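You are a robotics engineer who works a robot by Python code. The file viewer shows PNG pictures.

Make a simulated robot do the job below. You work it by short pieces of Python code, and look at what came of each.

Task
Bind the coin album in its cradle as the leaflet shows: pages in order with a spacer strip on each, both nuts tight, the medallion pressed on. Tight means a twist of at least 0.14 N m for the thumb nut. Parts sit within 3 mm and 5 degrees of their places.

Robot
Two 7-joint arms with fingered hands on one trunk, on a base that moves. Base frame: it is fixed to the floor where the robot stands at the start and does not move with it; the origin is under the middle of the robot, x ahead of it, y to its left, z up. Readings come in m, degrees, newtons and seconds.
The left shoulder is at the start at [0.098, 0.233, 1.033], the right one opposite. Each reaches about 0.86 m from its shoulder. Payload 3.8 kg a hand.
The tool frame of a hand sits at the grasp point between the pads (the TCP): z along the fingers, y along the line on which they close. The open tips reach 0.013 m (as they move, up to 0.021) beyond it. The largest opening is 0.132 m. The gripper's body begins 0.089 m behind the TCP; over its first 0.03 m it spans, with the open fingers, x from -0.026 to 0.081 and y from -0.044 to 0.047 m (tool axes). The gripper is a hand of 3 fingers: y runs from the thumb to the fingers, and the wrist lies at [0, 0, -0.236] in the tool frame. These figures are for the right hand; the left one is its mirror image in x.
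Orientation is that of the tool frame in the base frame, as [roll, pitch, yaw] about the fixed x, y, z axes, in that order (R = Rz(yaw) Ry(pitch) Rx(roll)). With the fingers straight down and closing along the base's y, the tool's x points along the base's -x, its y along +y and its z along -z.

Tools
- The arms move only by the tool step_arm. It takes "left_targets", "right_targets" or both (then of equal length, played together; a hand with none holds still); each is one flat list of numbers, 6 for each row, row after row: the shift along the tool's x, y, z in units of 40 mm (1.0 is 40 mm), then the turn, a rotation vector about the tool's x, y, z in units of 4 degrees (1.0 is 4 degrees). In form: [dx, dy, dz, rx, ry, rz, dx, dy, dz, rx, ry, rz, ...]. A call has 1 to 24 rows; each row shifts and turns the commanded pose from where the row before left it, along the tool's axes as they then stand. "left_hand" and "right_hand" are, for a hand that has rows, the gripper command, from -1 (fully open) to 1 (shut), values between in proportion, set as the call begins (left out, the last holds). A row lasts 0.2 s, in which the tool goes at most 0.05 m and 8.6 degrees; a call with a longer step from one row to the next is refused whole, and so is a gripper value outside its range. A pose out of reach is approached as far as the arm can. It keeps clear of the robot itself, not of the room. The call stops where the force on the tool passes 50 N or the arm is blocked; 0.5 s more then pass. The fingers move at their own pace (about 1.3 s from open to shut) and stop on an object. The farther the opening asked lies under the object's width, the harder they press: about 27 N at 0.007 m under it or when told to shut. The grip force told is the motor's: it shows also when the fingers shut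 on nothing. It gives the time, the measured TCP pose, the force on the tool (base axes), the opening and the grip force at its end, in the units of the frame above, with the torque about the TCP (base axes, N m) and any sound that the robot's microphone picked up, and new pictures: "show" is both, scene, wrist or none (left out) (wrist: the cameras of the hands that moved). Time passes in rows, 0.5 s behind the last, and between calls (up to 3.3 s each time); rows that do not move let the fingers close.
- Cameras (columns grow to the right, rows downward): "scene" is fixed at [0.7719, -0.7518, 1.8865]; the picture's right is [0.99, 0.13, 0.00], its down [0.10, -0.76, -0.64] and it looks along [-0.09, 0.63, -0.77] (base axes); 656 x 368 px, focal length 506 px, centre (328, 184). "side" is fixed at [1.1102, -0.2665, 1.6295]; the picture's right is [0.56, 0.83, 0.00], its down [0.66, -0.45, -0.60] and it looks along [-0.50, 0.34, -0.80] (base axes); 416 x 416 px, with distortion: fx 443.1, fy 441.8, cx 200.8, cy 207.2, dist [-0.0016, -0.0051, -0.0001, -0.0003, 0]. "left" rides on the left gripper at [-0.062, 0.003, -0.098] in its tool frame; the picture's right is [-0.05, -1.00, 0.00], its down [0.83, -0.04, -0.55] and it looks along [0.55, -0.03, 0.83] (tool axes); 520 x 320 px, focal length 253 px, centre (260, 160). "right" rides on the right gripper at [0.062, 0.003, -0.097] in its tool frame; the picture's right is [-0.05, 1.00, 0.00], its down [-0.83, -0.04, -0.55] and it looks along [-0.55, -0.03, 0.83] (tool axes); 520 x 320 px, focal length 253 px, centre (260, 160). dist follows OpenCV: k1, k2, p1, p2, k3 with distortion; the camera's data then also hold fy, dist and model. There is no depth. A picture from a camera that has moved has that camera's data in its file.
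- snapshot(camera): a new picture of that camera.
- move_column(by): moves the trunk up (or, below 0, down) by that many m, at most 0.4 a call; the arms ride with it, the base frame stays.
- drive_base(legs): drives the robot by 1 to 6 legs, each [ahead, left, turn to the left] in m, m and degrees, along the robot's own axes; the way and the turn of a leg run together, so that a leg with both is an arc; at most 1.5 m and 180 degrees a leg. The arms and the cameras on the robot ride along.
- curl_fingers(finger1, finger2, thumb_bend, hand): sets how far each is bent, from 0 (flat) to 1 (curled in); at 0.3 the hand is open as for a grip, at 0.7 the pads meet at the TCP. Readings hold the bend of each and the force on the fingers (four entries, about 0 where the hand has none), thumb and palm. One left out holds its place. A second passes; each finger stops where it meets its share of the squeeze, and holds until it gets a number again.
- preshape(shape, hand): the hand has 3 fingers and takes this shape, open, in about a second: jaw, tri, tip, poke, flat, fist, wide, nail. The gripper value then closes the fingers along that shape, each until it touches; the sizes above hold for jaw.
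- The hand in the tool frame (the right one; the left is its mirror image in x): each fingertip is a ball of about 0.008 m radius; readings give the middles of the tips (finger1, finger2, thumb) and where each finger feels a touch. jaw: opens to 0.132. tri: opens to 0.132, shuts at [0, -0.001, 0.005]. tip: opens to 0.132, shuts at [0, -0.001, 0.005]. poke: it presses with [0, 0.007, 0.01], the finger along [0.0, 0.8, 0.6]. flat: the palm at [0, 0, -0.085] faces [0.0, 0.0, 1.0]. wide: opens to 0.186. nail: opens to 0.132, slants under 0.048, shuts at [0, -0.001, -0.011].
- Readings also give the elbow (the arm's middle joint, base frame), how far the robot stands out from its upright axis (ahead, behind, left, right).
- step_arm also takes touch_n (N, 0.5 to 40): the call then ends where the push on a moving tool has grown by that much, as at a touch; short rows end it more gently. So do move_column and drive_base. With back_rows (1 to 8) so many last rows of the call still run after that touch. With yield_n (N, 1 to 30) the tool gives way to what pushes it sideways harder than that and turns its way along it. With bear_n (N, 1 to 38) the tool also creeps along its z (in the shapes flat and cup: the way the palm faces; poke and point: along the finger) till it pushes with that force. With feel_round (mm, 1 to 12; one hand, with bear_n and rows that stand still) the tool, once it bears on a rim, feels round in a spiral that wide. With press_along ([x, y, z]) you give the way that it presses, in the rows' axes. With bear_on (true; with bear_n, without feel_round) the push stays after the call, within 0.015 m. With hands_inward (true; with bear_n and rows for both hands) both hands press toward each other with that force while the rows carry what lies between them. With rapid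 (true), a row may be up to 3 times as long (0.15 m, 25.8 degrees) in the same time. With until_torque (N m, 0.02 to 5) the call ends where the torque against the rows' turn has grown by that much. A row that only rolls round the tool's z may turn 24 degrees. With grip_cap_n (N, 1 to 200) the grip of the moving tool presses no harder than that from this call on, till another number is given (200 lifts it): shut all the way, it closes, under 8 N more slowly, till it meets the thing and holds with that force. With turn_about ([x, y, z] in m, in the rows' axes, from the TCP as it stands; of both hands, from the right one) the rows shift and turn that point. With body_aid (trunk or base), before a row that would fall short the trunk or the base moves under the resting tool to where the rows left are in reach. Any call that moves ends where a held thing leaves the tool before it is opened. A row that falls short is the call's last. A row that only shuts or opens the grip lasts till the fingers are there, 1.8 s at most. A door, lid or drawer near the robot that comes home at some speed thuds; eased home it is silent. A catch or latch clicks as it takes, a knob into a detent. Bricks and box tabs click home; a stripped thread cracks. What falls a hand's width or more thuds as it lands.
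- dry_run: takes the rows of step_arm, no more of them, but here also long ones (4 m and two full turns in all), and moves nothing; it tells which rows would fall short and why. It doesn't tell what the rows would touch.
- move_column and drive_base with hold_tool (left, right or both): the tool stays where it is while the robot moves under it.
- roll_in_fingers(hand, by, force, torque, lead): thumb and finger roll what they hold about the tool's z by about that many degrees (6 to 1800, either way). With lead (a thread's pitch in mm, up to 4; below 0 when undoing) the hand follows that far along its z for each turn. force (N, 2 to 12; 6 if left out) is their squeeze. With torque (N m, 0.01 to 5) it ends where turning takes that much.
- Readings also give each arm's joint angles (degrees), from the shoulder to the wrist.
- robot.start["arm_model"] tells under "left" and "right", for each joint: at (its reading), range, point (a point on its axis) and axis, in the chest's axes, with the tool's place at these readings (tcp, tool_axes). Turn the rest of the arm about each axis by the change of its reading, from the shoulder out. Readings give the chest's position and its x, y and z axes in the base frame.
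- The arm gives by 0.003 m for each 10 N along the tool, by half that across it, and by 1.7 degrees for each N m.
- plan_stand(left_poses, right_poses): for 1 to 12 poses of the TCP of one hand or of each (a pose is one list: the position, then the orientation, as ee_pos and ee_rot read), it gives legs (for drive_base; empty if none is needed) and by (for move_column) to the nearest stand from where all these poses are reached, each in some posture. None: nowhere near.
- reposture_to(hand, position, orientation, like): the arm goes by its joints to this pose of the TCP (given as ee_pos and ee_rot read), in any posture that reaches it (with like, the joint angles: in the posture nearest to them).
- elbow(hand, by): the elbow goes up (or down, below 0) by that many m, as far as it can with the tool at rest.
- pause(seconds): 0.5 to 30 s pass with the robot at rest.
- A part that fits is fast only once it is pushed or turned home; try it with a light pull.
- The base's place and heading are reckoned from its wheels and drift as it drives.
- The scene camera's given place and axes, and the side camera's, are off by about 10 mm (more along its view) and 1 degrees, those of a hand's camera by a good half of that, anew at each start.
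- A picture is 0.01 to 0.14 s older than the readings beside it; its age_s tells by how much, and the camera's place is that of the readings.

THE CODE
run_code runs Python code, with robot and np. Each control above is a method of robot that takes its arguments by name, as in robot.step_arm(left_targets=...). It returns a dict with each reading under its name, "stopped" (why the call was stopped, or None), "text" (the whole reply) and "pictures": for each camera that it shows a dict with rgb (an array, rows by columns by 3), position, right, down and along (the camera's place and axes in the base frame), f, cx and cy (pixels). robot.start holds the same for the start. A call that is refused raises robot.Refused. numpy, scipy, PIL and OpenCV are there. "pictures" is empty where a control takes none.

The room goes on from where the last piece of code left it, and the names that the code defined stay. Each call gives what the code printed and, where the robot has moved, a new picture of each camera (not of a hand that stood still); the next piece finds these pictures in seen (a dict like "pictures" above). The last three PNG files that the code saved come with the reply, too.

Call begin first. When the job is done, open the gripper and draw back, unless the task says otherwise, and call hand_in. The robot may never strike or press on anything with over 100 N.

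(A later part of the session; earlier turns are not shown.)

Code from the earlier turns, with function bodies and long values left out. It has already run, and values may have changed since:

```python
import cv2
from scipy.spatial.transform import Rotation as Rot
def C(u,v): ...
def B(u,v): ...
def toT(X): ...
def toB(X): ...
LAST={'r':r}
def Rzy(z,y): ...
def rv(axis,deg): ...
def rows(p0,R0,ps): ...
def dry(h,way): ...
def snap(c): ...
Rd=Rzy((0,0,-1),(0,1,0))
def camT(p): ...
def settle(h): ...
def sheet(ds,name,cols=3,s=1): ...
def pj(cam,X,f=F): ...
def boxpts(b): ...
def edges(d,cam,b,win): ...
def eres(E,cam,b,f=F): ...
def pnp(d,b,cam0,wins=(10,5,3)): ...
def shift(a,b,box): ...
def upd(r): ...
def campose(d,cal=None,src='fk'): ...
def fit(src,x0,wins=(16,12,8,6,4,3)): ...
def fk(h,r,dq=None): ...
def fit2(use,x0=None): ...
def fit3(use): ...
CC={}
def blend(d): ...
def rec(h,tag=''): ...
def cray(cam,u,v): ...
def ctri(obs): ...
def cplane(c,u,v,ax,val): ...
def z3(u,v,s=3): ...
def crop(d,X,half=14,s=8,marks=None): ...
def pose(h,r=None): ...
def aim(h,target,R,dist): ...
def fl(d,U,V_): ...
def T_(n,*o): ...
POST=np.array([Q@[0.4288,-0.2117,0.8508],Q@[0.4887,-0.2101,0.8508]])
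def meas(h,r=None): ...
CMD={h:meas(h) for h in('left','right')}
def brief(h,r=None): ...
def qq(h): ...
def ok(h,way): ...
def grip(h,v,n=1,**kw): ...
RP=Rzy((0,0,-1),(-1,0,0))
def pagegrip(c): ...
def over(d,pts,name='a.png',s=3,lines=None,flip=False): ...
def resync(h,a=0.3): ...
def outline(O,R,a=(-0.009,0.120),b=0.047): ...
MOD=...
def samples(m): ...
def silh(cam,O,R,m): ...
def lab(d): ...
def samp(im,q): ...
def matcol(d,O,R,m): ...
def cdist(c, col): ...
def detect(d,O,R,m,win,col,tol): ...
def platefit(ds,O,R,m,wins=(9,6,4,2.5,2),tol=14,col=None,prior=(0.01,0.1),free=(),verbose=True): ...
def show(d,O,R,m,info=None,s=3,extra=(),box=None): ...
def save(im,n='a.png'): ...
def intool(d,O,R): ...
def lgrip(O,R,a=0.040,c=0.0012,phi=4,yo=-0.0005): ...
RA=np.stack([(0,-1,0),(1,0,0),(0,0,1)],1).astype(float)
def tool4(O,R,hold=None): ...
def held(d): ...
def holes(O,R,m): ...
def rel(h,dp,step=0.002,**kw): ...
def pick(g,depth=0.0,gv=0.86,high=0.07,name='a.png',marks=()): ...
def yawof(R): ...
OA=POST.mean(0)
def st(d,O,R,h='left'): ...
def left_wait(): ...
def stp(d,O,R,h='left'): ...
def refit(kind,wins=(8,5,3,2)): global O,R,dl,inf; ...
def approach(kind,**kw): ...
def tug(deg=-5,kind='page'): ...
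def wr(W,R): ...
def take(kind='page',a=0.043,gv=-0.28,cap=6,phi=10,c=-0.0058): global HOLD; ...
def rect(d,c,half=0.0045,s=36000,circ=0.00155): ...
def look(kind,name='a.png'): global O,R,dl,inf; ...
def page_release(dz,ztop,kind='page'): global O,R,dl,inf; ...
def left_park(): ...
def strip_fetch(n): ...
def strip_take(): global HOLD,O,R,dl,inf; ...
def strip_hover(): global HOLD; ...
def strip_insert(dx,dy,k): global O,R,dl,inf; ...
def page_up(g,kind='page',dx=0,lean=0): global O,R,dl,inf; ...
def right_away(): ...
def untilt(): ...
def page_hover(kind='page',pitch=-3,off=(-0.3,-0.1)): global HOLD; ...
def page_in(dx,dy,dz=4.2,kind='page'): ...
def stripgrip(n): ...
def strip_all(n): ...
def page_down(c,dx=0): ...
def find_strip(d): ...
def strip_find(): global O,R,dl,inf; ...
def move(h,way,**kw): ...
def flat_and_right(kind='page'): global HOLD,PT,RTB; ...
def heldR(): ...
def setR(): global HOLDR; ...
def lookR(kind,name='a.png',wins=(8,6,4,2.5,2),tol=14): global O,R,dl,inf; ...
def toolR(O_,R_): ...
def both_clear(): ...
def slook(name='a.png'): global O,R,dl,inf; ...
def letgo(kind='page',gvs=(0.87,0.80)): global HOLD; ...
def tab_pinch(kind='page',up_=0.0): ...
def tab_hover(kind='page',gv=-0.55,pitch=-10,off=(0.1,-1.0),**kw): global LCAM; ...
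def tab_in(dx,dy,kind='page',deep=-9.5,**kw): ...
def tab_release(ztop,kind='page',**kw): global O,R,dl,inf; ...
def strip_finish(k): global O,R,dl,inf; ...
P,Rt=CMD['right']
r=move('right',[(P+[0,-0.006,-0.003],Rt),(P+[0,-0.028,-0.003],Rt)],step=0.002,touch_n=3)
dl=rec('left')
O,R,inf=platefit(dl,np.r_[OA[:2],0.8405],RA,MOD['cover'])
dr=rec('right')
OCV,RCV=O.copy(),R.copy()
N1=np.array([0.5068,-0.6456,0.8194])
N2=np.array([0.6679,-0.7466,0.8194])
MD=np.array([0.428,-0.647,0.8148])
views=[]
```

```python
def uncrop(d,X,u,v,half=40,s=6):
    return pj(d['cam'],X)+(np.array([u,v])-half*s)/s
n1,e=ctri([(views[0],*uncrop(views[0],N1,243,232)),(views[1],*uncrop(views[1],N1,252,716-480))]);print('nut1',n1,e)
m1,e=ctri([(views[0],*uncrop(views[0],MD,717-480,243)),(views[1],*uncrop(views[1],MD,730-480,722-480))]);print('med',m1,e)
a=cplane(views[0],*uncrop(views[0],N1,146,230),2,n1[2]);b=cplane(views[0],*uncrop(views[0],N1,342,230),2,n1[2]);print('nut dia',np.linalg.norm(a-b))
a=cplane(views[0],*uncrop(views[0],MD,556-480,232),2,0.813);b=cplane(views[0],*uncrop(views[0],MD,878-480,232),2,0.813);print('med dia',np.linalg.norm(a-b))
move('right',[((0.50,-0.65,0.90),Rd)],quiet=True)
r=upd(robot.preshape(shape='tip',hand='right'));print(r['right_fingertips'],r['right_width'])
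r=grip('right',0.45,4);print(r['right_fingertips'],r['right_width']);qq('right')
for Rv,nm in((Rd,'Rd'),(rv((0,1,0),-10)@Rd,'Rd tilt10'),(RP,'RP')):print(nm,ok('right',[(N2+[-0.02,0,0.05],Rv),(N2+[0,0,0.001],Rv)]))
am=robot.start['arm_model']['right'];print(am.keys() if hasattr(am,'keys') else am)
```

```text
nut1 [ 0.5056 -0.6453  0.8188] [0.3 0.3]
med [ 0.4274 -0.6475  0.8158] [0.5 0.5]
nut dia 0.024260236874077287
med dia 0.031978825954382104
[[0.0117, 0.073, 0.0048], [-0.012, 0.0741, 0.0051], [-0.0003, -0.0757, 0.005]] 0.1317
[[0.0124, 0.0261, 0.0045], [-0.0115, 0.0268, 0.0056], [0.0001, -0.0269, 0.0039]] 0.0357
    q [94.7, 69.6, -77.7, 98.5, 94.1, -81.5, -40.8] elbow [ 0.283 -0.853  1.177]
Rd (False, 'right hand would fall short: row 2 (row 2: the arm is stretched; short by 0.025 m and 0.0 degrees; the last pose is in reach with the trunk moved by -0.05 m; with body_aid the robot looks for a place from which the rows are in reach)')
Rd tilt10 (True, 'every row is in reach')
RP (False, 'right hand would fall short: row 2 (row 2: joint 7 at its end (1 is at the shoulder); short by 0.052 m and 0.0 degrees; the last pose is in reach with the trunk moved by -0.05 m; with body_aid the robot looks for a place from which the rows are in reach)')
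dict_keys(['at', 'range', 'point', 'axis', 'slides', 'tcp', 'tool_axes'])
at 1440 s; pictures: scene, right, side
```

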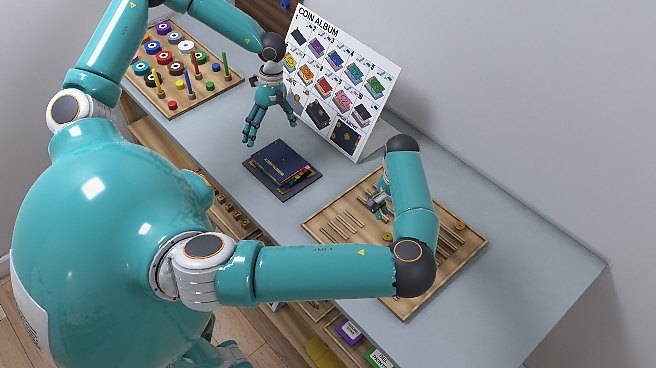

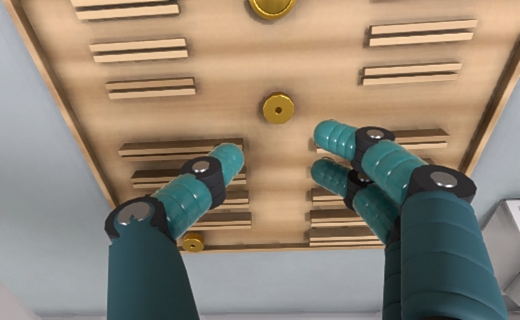

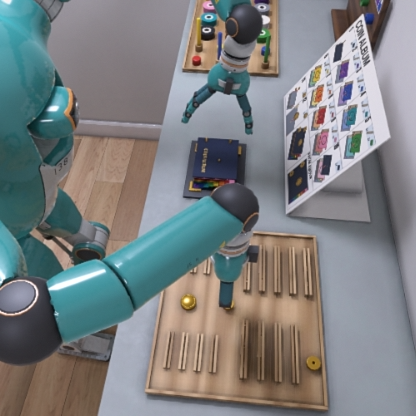

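```python
print(np.array(am['range']).round(0))
def rectc(d,c,half=0.018,s=14000,circs=(0.0121,0.0025)):
    n=int(2*half*s);g=(np.arange(n)-n/2+.5)/s
    X=np.stack(np.broadcast_arrays(c[0]+g[None,:],c[1]-g[:,None],c[2]),-1);q=pj(d['cam'],X).astype(np.float32)
    im=cv2.remap(d['rgb'],q[...,0],q[...,1],cv2.INTER_CUBIC);im=(255*(im/255.)**0.8).astype(np.uint8)
    for r_ in circs:cv2.circle(im,(n//2,n//2),int(r_*s),(0,255,255),1)
    cv2.drawMarker(im,(n//2,n//2),(0,255,255),cv2.MARKER_CROSS,9,1);return im
N1=np.array([0.5058,-0.6454,0.8190])
move('right',[(N1+[0,-0.0015,0.035],Rd)],quiet=True)
move('right',[(N1+[0,-0.0015,0.022],Rd)],step=0.005,quiet=True,sync=0.6);d1=rec('right')
move('right',[(N1+[0,-0.0015,0.003],Rd)],step=0.003,touch_n=3,sync=0.3);d2=rec('right')
sheet([rectc(d1,N1),rectc(d2,N1)],'a.png',2);print(d2['Rb'].T@(N1-d2['Pb']))
```

```text
[[ -66.  170.]
 [ -23.  147.]
 [-147.  147.]
 [   2.  144.]
 [-164.  164.]
 [-115.  115.]
 [-172.  172.]]
right p [ 0.5056 -0.6475  0.8229] z [-0.002 -0.002 -1.   ] y [-0.001  1.    -0.002] F [ 1.  -0.6 -0.4] T [-0.04 -0.   -0.03] w 0.0362 g 0.0 stop None
[-0.0001  0.0022  0.0039]
at 1443 s; pictures: scene, right, side, a.png
```

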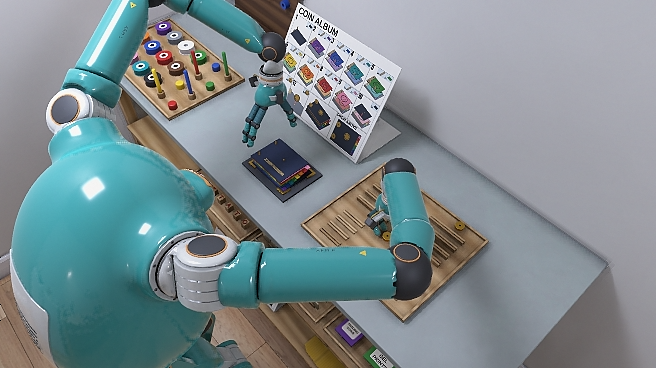

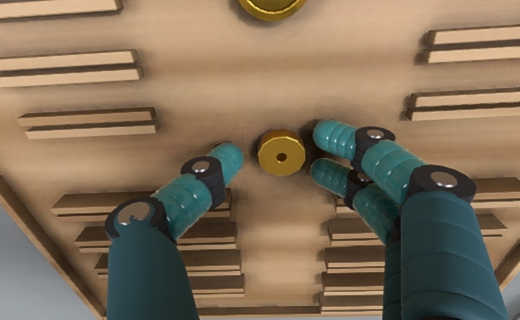

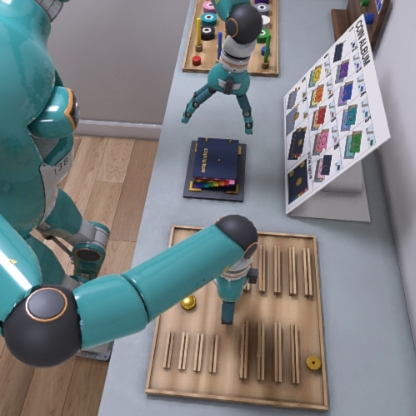

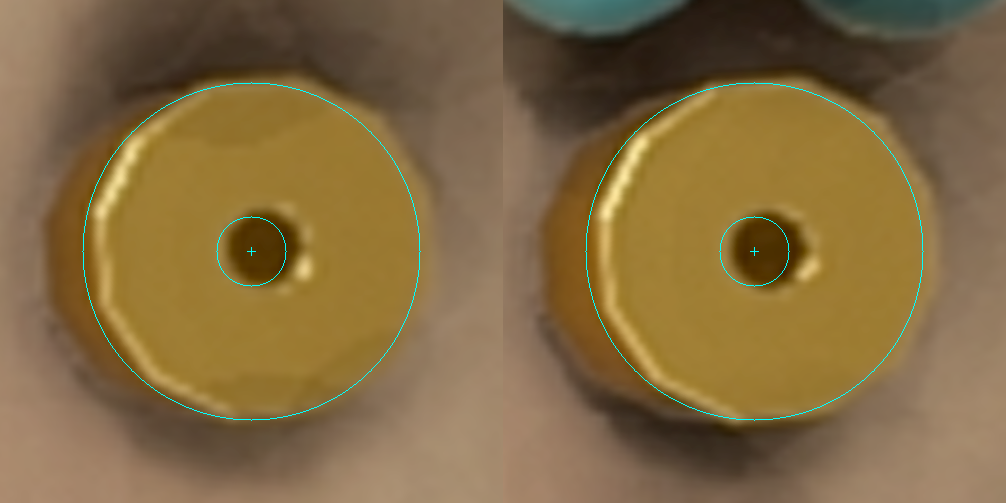

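```python
rel('right',(0.9,0.3,-1.8),touch_n=2.5)
r=grip('right',1.0,4,grip_cap_n=10);brief('right');print(r['right_fingertips'],r['right_finger forces'],r.get('right_touch'))
d1=rec('right')
r=rel('right',(0,0,30),step=0.008);print(r['right_fingertips'],r['right_finger forces'],r.get('right_touch'))
d2=rec('right')
c0=np.array([0,0.0018,0.002])
sheet([rectc(d,d['Pb']+d['Rb']@c0) for d in(d1,d2)],'a.png',2)
```

```text
right p [ 0.5068 -0.646   0.8207] z [-0.001 -0.001 -1.   ] y [-0.001  1.    -0.001] F [0.5 0.  0.2] T [-0.02 -0.01  0.  ] w 0.0362 g 0.0 stop None
right p [ 0.5067 -0.6461  0.8207] z [-0.001 -0.001 -1.   ] y [-0.001  1.    -0.001] F [-0.4 -0.5  0.1] T [ 0.01 -0.01  0.  ] w 0.0155 g 8.9 stop None
[[0.012, 0.0153, 0.0054], [-0.0118, 0.0145, 0.0044], [-0.0005, -0.0169, 0.0042]] [3.7, 3.4, 0.1, 0.0, 7.1, 0.0] [[0.0063, 0.0099, 0.005], [-0.0071, 0.01, 0.0046], [-0.0003, -0.0112, 0.0044]]
right p [ 0.508  -0.6472  0.8502] z [-0.    -0.001 -1.   ] y [-0.     1.    -0.001] F [0.  0.1 0.2] T [ 0.01 -0.01  0.  ] w 0.0155 g 10.1 stop None
[[0.012, 0.0153, 0.0054], [-0.0118, 0.0145, 0.0044], [-0.0005, -0.0169, 0.0042]] [4.7, 4.4, 0.1, 0.0, 8.8, 0.1] [[0.008, 0.0097, 0.0046], [-0.0074, 0.01, 0.0053], [-0.0002, -0.0101, 0.005]]
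at 1447 s; pictures: scene, right, side, a.png
```

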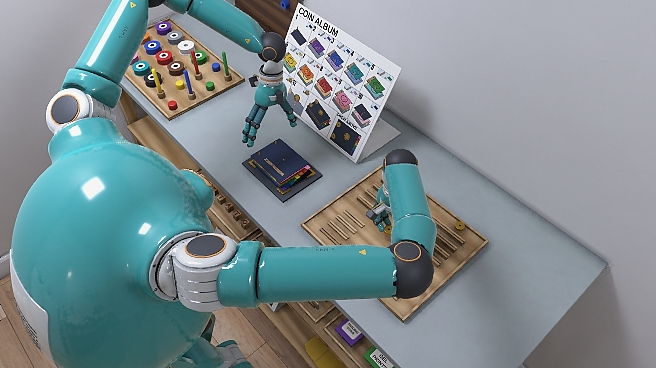

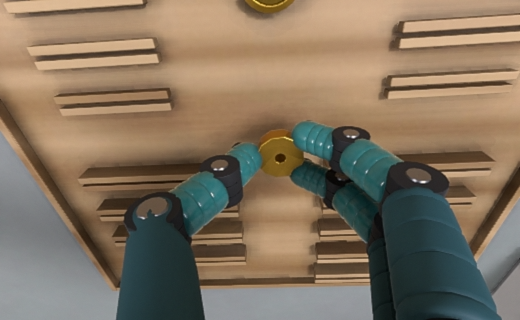

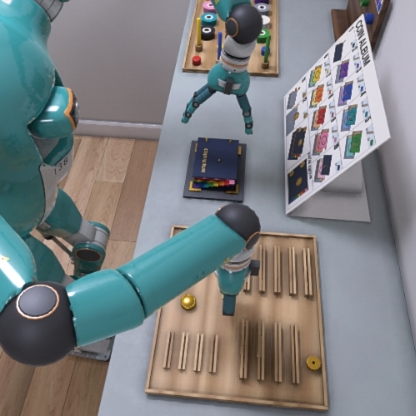

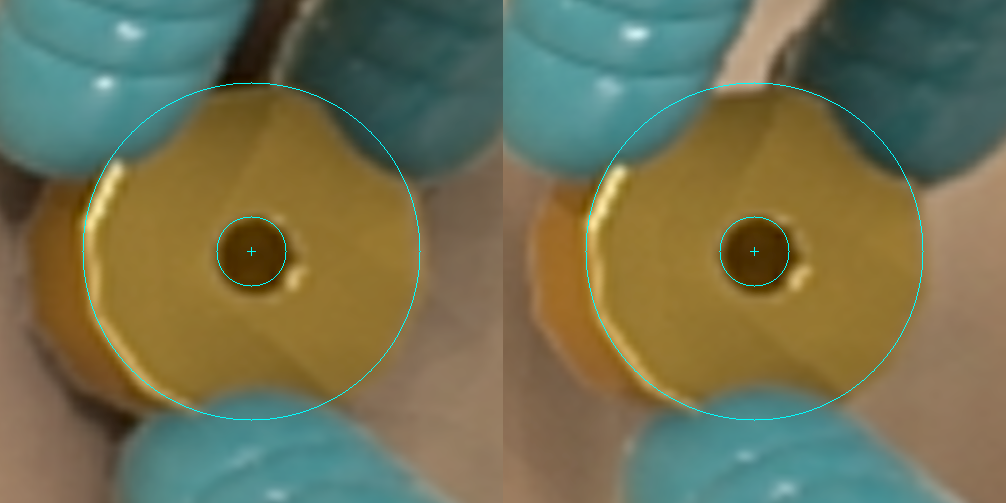

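```python
NH=np.array([-0.0002,0.0015,0.002])
zl=np.array([0,-np.sin(np.radians(38)),-np.cos(np.radians(38))]);RLV=Rzy(zl,(-1,0,0))
c,Rc_=CC['left'];camp=np.array([0.456,-0.065,0.885]);LV=(camp-RLV@c,RLV);print(LV[0],RLV@Rc_[:,2])
w=[(LV[0]+[0,0.0,0.08],RLV),LV];print(ok('left',w))
move('left',w[:1],quiet=True);move('left',w[1:],step=0.008,touch_n=3);qq('left')
Pn=np.r_[POST[1][:2],0.895]-[0.0002,0.0015,0]
w=[((0.50,-0.60,0.92),Rd),((0.485,-0.32,0.93),Rd),(Pn+[0,0,0.015],Rd)];print(ok('right',w))
move('right',w,quiet=True);move('right',[(Pn,Rd)],step=0.005,sync=0.6,hold=2);qq('right')
dr=rec('right');dl=rec('left');nt=dr['Pb']+dr['Rb']@NH
save(np.hstack([crop(dl,POST[1]+[0,0,0.018],half=55,s=6,marks=[POST[1],nt,nt-[0,0,0.012]]),crop(dr,POST[1],half=55,s=6,marks=[POST[1],POST[0],nt])]))
sheet([rect(dr,POST[i]) for i in(0,1)],'b.png',2)
```

```text
[ 0.4548 -0.1636  0.8534] [ 0.0195 -0.9513 -0.3076]
(True, 'every row is in reach')
left p [ 0.4535 -0.1621  0.8519] z [-0.002 -0.615 -0.789] y [-1.     0.001  0.001] F [-0.1  0.4  0.7] T [ 0.03 -0.02  0.  ] w 0.132 g 0.0 stop None
    q [102.2, 81.3, -114.0, 100.3, -31.7, 40.9, -0.3] elbow [0.237 0.1   1.213]
(True, 'every row is in reach')
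right p [ 0.4819 -0.2241  0.8947] z [-0.004 -0.002 -1.   ] y [-0.003  1.    -0.002] F [ 0.6  0.2 -0.7] T [ 0.    0.   -0.01] w 0.0152 g 10.4 stop None
    q [111.2, 1.2, -78.1, 46.4, 92.7, -85.9, -22.7] elbow [ 0.339 -0.487  1.151]
at 1458 s; pictures: scene, right, left, side, a.png, b.png
```

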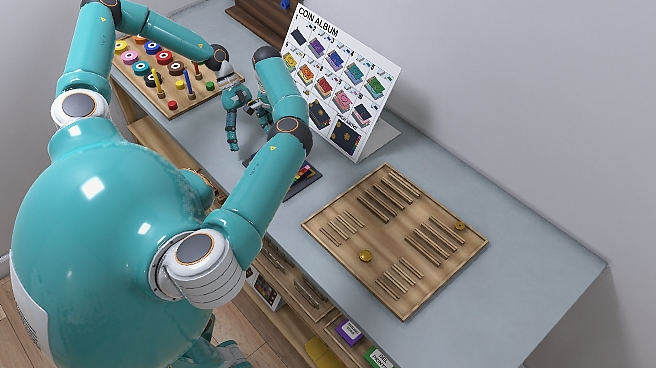

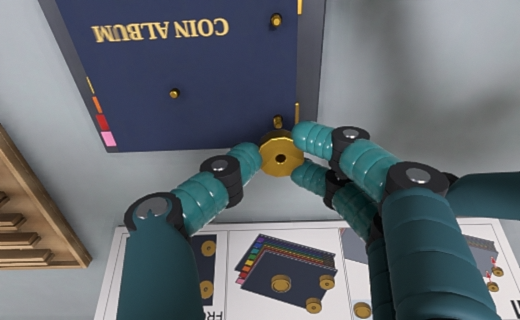

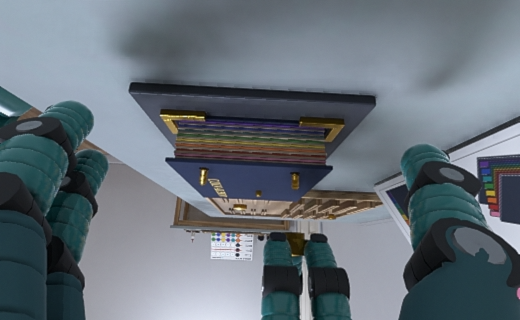

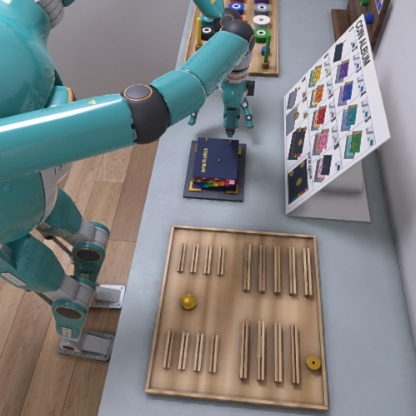

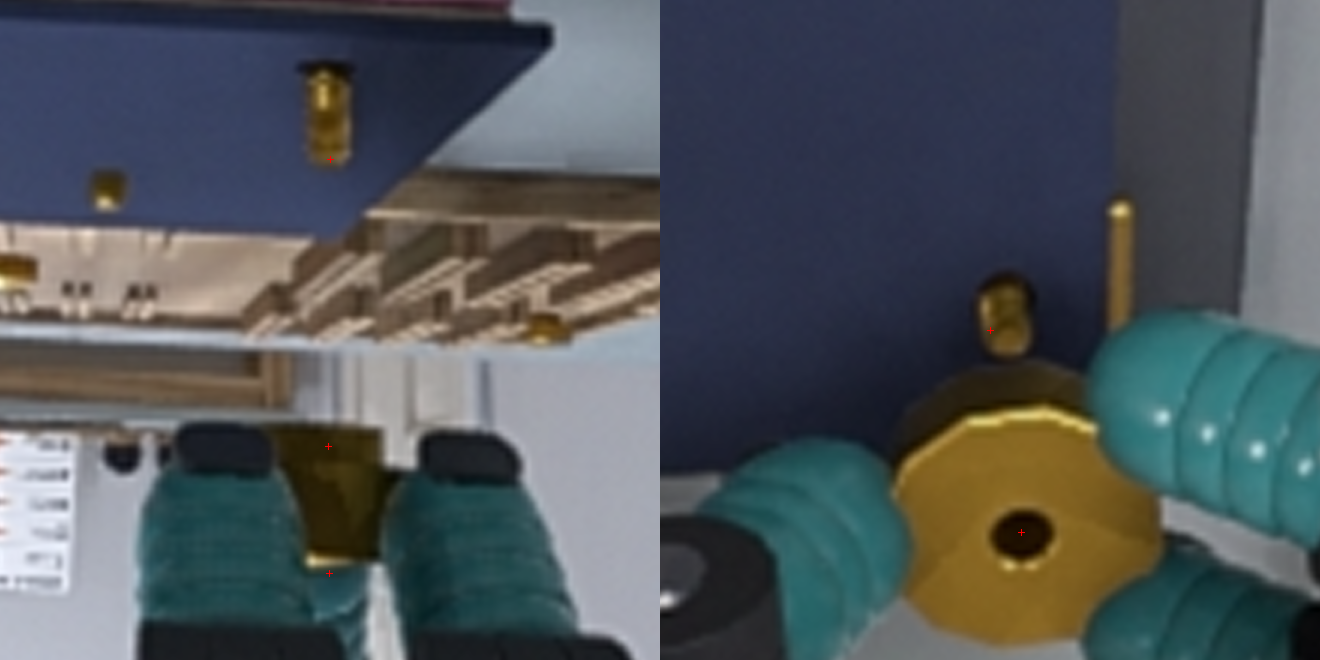

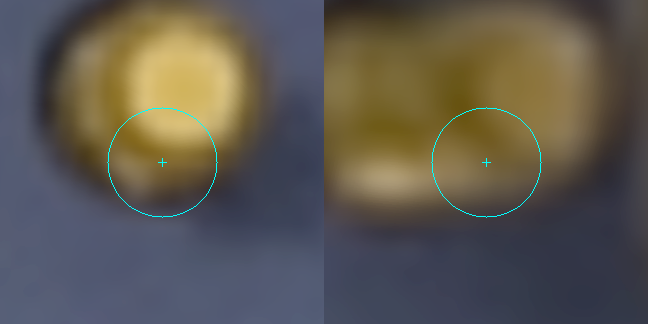

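```python
def nview(i,name='a.png',zc=0.853):
    global dr,dl,nt,nb
    dr=rec('right');dl=rec('left');nt=dr['Pb']+dr['Rb']@NH;nb=dr['Pb']+dr['Rb']@(NH+[0,0,0.014])
    # left view, rectified on the vertical plane through the posts: right=+X, up=+Z
    s=16000;hx,hz=0.02,0.02;g=(np.arange(int(2*hx*s))-hx*s+.5)/s;gz=(np.arange(int(2*hz*s))-hz*s+.5)/s
    X=np.stack(np.broadcast_arrays(POST[i][0]+g[None,:],POST[i][1],zc-gz[:,None]),-1);q=pj(dl['cam'],X).astype(np.float32)
    im=cv2.remap(dl['rgb'],q[...,0],q[...,1],cv2.INTER_CUBIC);im=(255*(im/255.)**0.6).astype(np.uint8)
    n=im.shape[0]
    for k in range(-15,16,5):cv2.line(im,(0,n//2-int(k*16)),(12,n//2-int(k*16)),(0,255,255),1);cv2.putText(im,'%.3f'%(zc+k/1000),(14,n//2-int(k*16)+4),0,0.4,(0,255,255))
    for y in range(0,n,16):cv2.line(im,(n//2,y),(n//2,y+4),(0,255,255),1)
    im2=cv2.resize(rectc(dr,nt),(n,n))
    save(np.hstack([im,im2]),name);print('nut top',nt,'bottom',nb,'bottom-post',((nb-POST[i])*1000).round(1))
rel('right',(0.2,1.0,-15),step=0.005,quiet=True);rel('right',(0,0,-9.5),step=0.002,touch_n=2.5,hold=2)
nview(1);sheet([rect(dr,POST[0])],'b.png',1)
Oq,Rq,iq=platefit(dr,OCV,RCV,MOD['cover'],prior=(0.01,0.01));print(holes(Oq,Rq,MOD['cover']),holes(OCV,RCV,MOD['cover']));save(show(dr,Oq,Rq,MOD['cover'],s=2,extra=[POST[0]]),'c.png')
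```

```text
right p [ 0.4835 -0.2237  0.8702] z [-0.003 -0.002 -1.   ] y [-0.003  1.    -0.002] F [-0.3 -0.2  0.8] T [0.04 0.   0.03] w 0.0152 g 9.9 stop None
nut top [ 0.4837 -0.2224  0.8681] bottom [ 0.4836 -0.2224  0.8541] bottom-post [1.1 1.3 3.3]
fit med 0.12 inliers [16, 46, 11, 4] of 88 dO [-1.   1.6  1.6] dR [-0.8  0.1 -0.1] {}
[[ 0.424  -0.2221  0.8416]
 [ 0.4833 -0.2222  0.841 ]] [[ 0.4223 -0.2231  0.8395]
 [ 0.4816 -0.2231  0.8397]]
at 1461 s; pictures: scene, right, side, a.png, b.png, c.png
```

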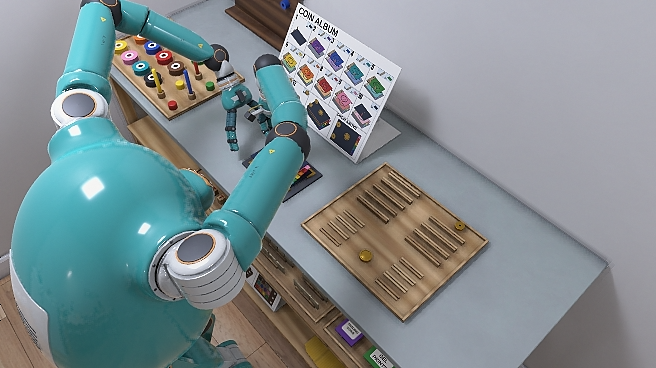

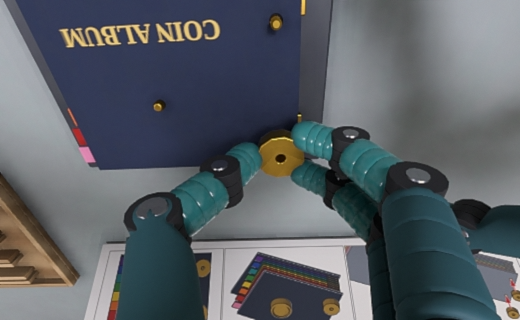

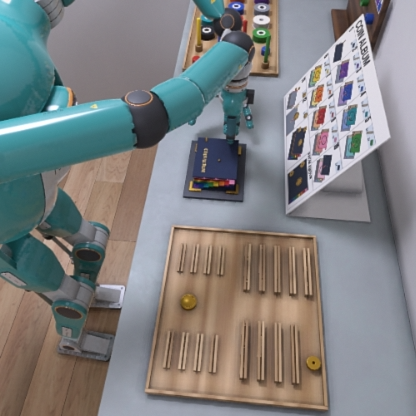

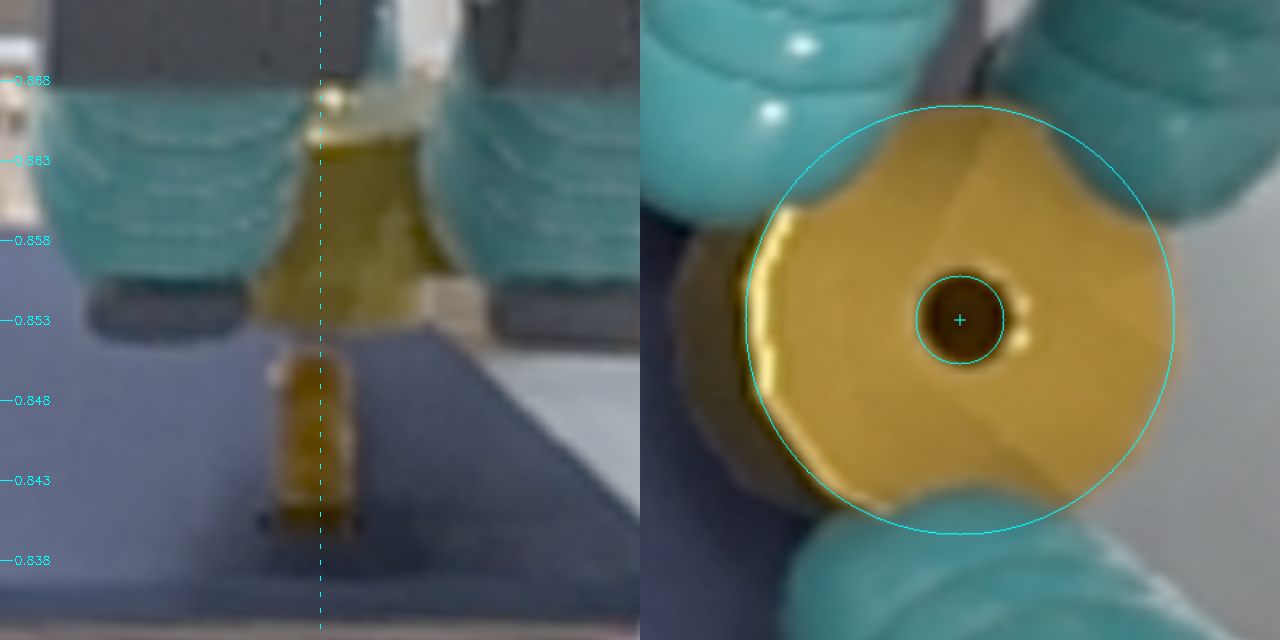

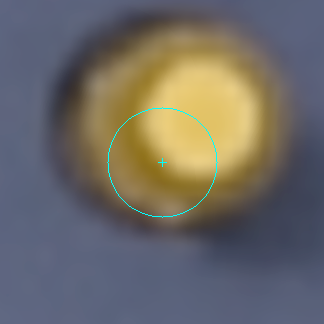

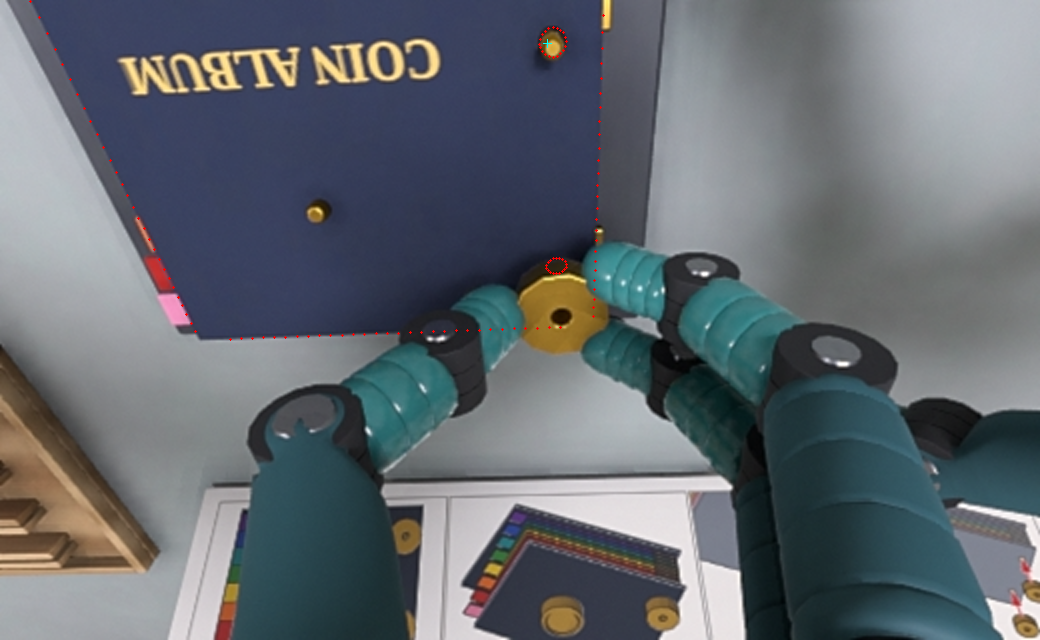

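```python
rel('right',(-0.9,0,-1.5),step=0.001,touch_n=2.5);nview(1,'b.png')
r=rel('right',(0,0,-9),step=0.001,touch_n=3);nview(1);print(r['right_finger forces'],r.get('right_touch'))
```

```text
right p [ 0.4821 -0.2238  0.8681] z [-0.003 -0.002 -1.   ] y [-0.001  1.    -0.002] F [ 0.5 -0.1 -0.5] T [0.01 0.01 0.  ] w 0.0152 g 10.3 stop None
nut top [ 0.4827 -0.2219  0.8658] bottom [ 0.4826 -0.2219  0.8518] bottom-post [0.1 1.8 1. ]
right p [ 0.4823 -0.2235  0.861 ] z [-0.003 -0.001 -1.   ] y [-0.003  1.    -0.001] F [ 1.3 -0.   0.2] T [ 0.06 -0.01 -0.04] w 0.0152 g 10.0 stop stopped in row 11 (right hand): the force on the tool changed by as much as was asked; the commanded pose now lies on the row's line, as far along as the tool got
nut top [ 0.4826 -0.2223  0.8591] bottom [ 0.4826 -0.2223  0.8451] bottom-post [ 0.   1.5 -5.7]
[5.6, 5.0, 0.0, 0.1, 8.9, 0.0] [[0.0081, 0.0097, 0.0049], [-0.0063, 0.0098, 0.0044], [0.0001, -0.0106, 0.0043]]
at 1465 s; pictures: scene, right, side, b.png, a.png
```

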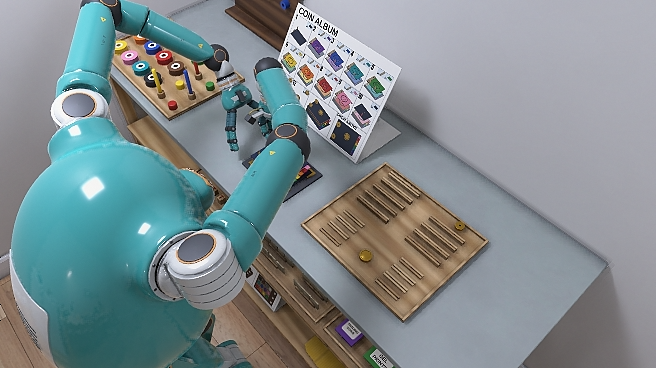

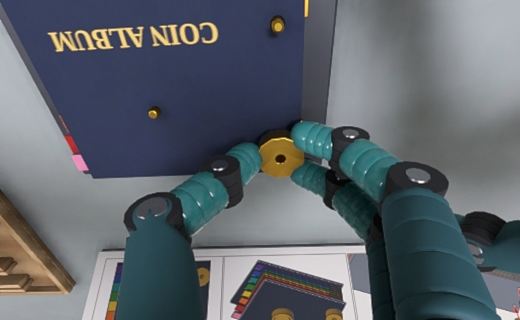

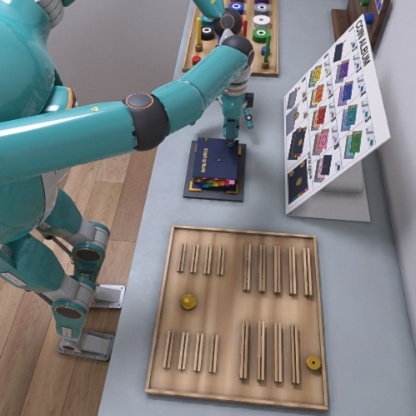

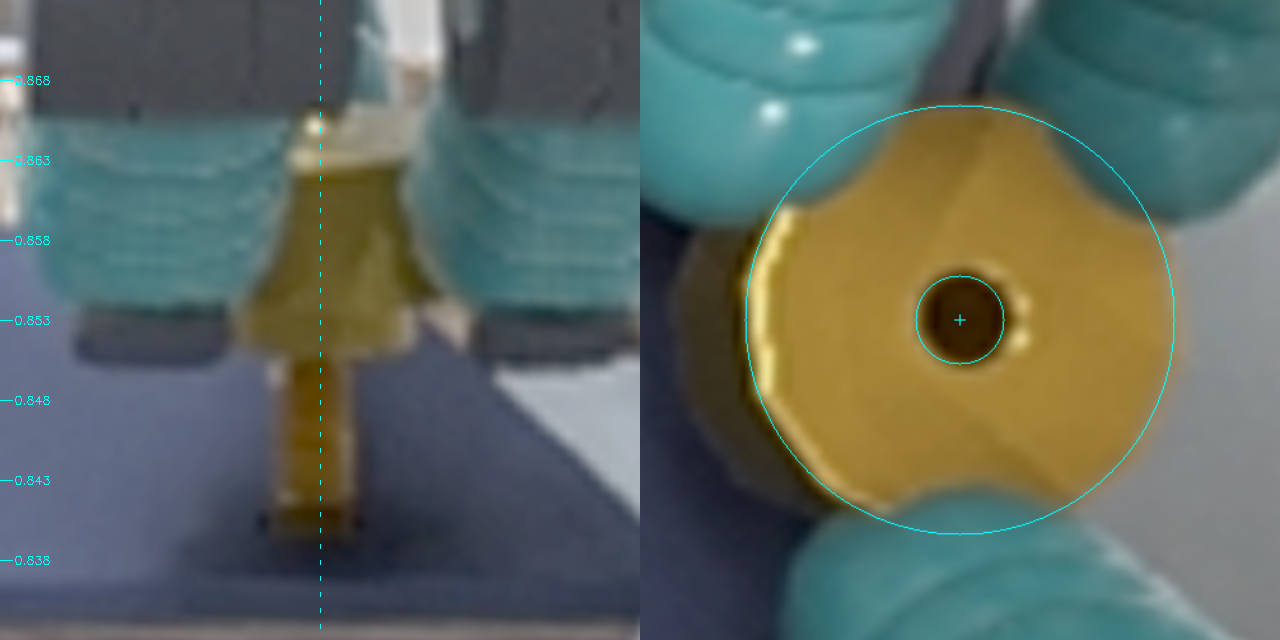

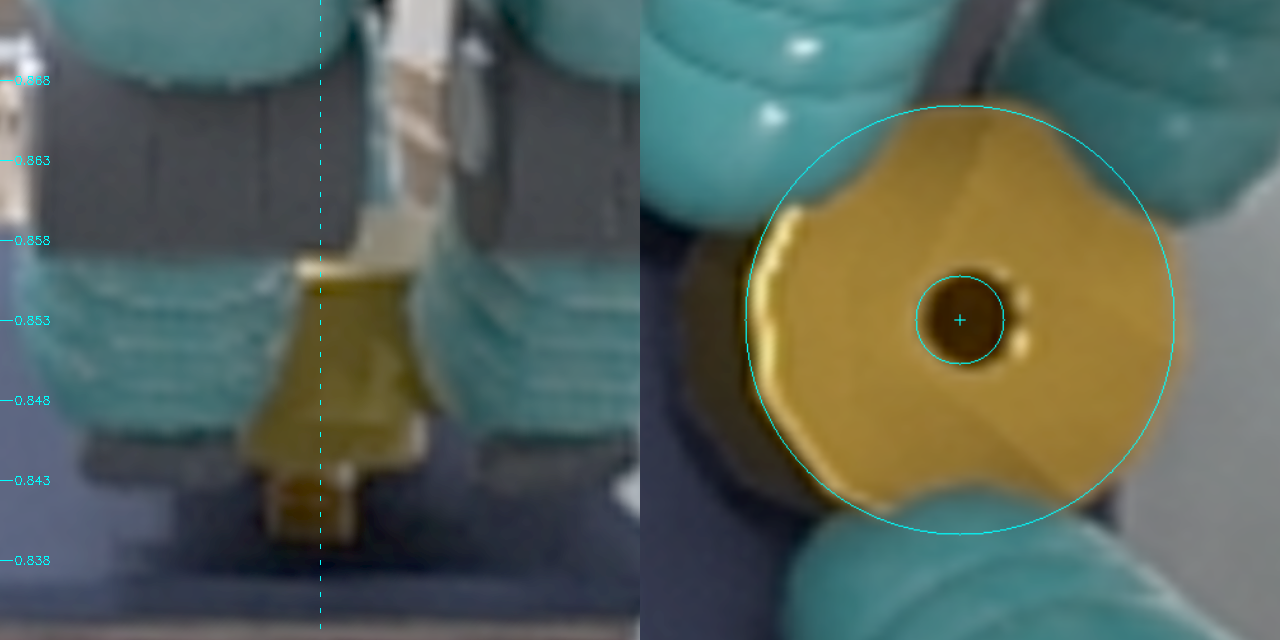

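```python
rel('left',(0,20,3),step=0.01,quiet=True)
rel('right',(0.7,0,0),quiet=True)
def turn(deg,per=8,bear=3,tq=0.10,about=None,**kw):
    n=int(np.ceil(abs(deg)/per));a=list(NH[:2])+[0] if about is None else about
    if bear:kw['bear_n']=bear
    if tq:kw['until_torque']=tq
    r=upd(robot.step_arm(right_targets=[0,0,0,0,0,deg/n/4]*n,turn_about=[float(x) for x in a],**kw));CMD['right']=meas('right')
    brief('right');print('    q7',r['right_joint angles'][6],'ff',r['right_finger forces'],'nut top',(CMD['right'][0]+CMD['right'][1]@NH).round(4));return r
r=upd(robot.step_arm(right_targets=[0]*6*4,bear_n=3));brief('right')
r=turn(160);print(r['text'][:600]);nview(1)
```

```text
right p [ 0.4826 -0.2229  0.8609] z [-0.004 -0.    -1.   ] y [-0.003  1.    -0.   ] F [-0.8 -1.5  1.5] T [ 0.04  0.02 -0.01] w 0.0159 g 10.3 stop None
right p [ 0.4824 -0.2216  0.8603] z [-0.003 -0.004 -1.   ] y [ 0.34  -0.94   0.003] F [-2.1 -3.2  2.6] T [-0.05  0.02  0.04] w 0.0158 g 10.3 stop None
    q7 135.5 ff [6.2, 6.7, 0.0, 0.1, 8.6, 0.0] nut top [ 0.4828 -0.2231  0.8583]
clock: 1471.8
left_ee_pos: [0.3929, 0.2675, 0.8568]
left_ee_rot: [-179.9, -38.0, -38.6]
left_contact_force: [0.2, -0.4, 0.6]
left_wrist_torque: [0.01, -0.01, -0.02]
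left_width: 0.132
left_finger_force: 0.0
left_shape: jaw
left_bend: [0.3, 0.3, 0.29]
left_finger forces: [0.0, 0.1, 0.0, 0.0, 0.1, 0.0]
left_fingertips: [[-0.0118, 0.073, 0.0052], [0.012, 0.0737, 0.0069], [-0.0003, -0.0749, 0.004]]
left_joint angles: [103.3, 83.8, -114.8, 99.4, -30.6, 43.5, -2.9]
left_elbow: [0.0642, 0.2464, 1.2164]
right_ee_pos: [0.4727, 0.2405, 0.8599]
right_ee_rot: [179.9, 0.3, 71.4]
right_contact_force: [1.2, -
nut top [ 0.4827 -0.2229  0.8582] bottom [ 0.4827 -0.2229  0.8442] bottom-post [ 0.1  0.8 -6.6]
at 1472 s; pictures: scene, right, left, side, a.png
```

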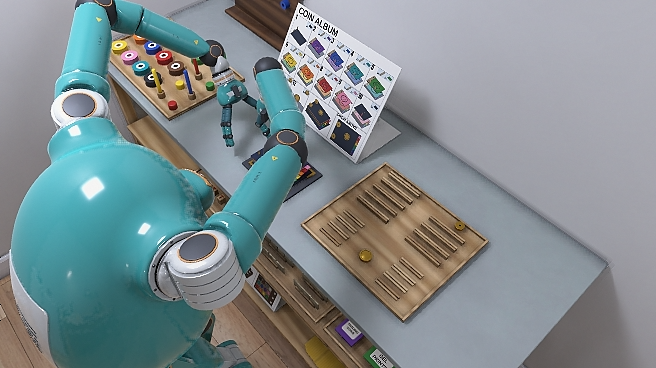

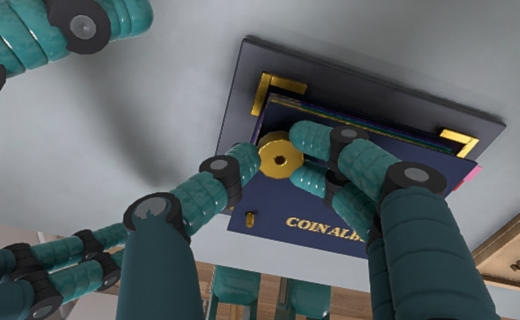

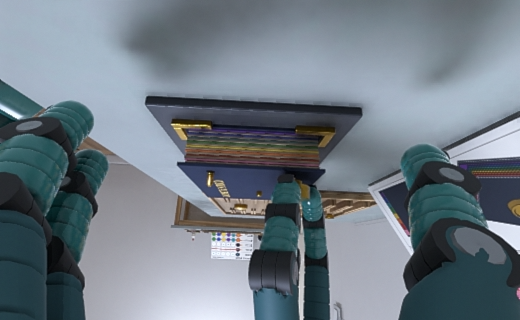

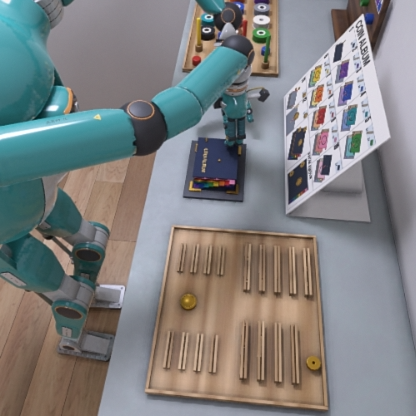

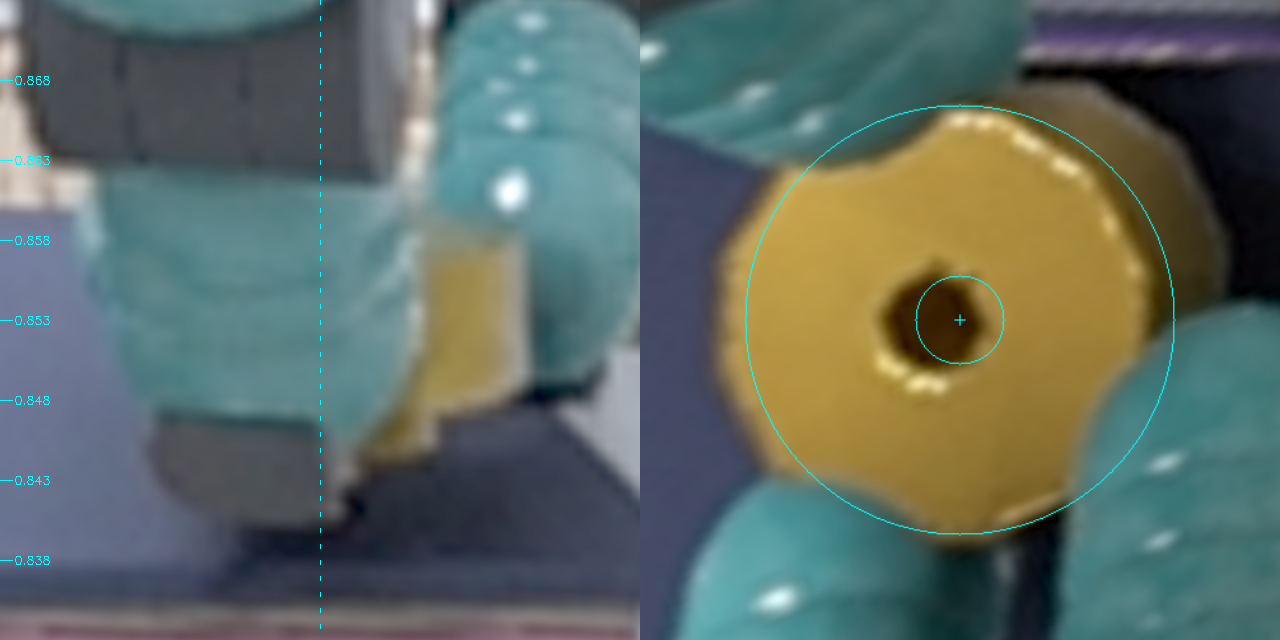

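```python
r=rel('right',(-0.5,-0.6,0.8),step=0.001,hold=3)
r=rel('right',(0,0,2.5),step=0.0008,touch_n=3,hold=0);r=upd(robot.pause(seconds=0.5));brief('right');nview(1)
```

```text
right p [ 0.4824 -0.222   0.8605] z [-0.002 -0.003 -1.   ] y [ 0.342 -0.94   0.002] F [-1.4  0.   0.3] T [ 0.02 -0.04  0.06] w 0.0158 g 9.4 stop None
right p [ 0.4822 -0.2221  0.8606] z [-0.003 -0.004 -1.   ] y [ 0.343 -0.939  0.003] F [-1.6 -1.1 -1.1] T [-0.02 -0.04  0.03] w 0.0155 g 10.3 stop stopped in row 4 (right hand): the force on the tool changed by as much as was asked; the commanded pose now lies on the row's line, as far along as the tool got
right p [ 0.4824 -0.222   0.861 ] z [-0.002 -0.004 -1.   ] y [ 0.343 -0.939  0.003] F [-0.5 -0.3 -1.3] T [ 0.04 -0.02  0.03] w 0.0155 g 10.2 stop None
nut top [ 0.4826 -0.2234  0.8589] bottom [ 0.4826 -0.2234  0.8449] bottom-post [ 0.1  0.3 -5.9]
at 1475 s; pictures: scene, side, a.png
```

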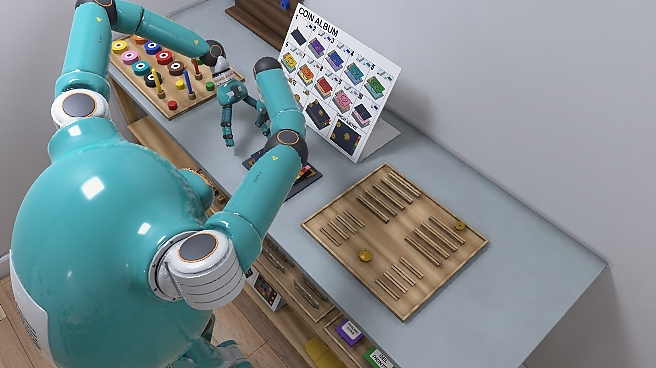

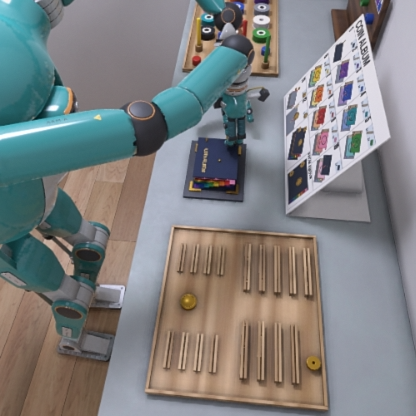

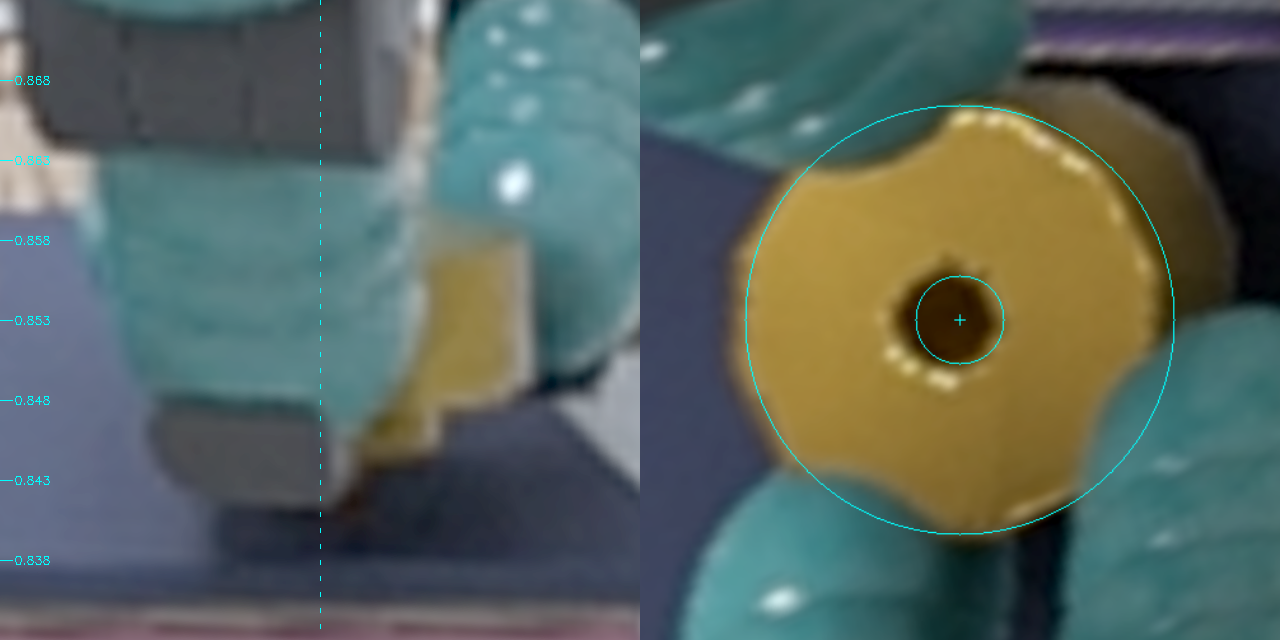

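```python
def yaw_now():
    R_=CMD['right'][1];y=np.degrees(np.arctan2(-R_[0,1],R_[1,1]));q=LAST['r']['right_joint angles'][6]
    y0=Q0-q
    return y+360*np.round((y0-y)/360)
def npose(AX,zt,yaw):
    R_=rv((0,0,1),yaw)@Rd;return np.r_[AX,zt]-R_@NH,R_
def back(AX,zt,yaw1,gv=0.52):
    grip('right',gv,2)
    y0=yaw_now();n=max(1,int(np.ceil(abs(yaw1-y0)/24)))
    r=move('right',[npose(AX,zt,y0+(yaw1-y0)*(k+1)/n) for k in range(n)],astep=8.2,quiet=True,sync=0.5)
    return r
def stroke(AX,zt,y0=130,deg=285,tq=0.09,cap=10,bear=2):
    back(AX,zt,y0);r=grip('right',1.0,3,grip_cap_n=cap);print('  closed F',toT(r['right_contact_force']).round(1),r['right_finger forces'],'q7',r['right_joint angles'][6])
    for part in(deg/2,deg/2):
        r=turn(part,bear=bear,tq=tq)
        if r['stopped']:break
    return r
Q0=-24
AX=np.array([0.4825,-0.2229]);print(yaw_now())
r=stroke(AX,0.8585);nview(1)
```

```text
-159.93067596326836
  closed F [-0.   0.9  0.5] [4.2, 4.9, 0.0, 0.1, 8.6, 0.0] q7 -154.4
right p [ 0.4832 -0.2232  0.8611] z [ 0.003 -0.    -1.   ] y [0.22  0.976 0.   ] F [ 2.4 -1.8  1.8] T [ 0.06 -0.01  0.04] w 0.0169 g 9.9 stop None
    q7 -11.5 ff [4.8, 5.3, 0.0, 0.0, 8.5, 0.0] nut top [ 0.4837 -0.2218  0.8591]
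right p [ 0.4824 -0.2208  0.8596] z [-0.001  0.001 -1.   ] y [ 0.418 -0.908 -0.001] F [-1.  -2.4  2.7] T [-0.05 -0.    0.03] w 0.0168 g 9.4 stop None
    q7 127.7 ff [5.6, 6.4, 0.1, 0.0, 7.7, 0.0] nut top [ 0.4828 -0.2223  0.8576]
nut top [ 0.4825 -0.2219  0.8577] bottom [ 0.4825 -0.2219  0.8437] bottom-post [-0.   1.8 -7.1]
at 1494 s; pictures: scene, right, side, a.png
```

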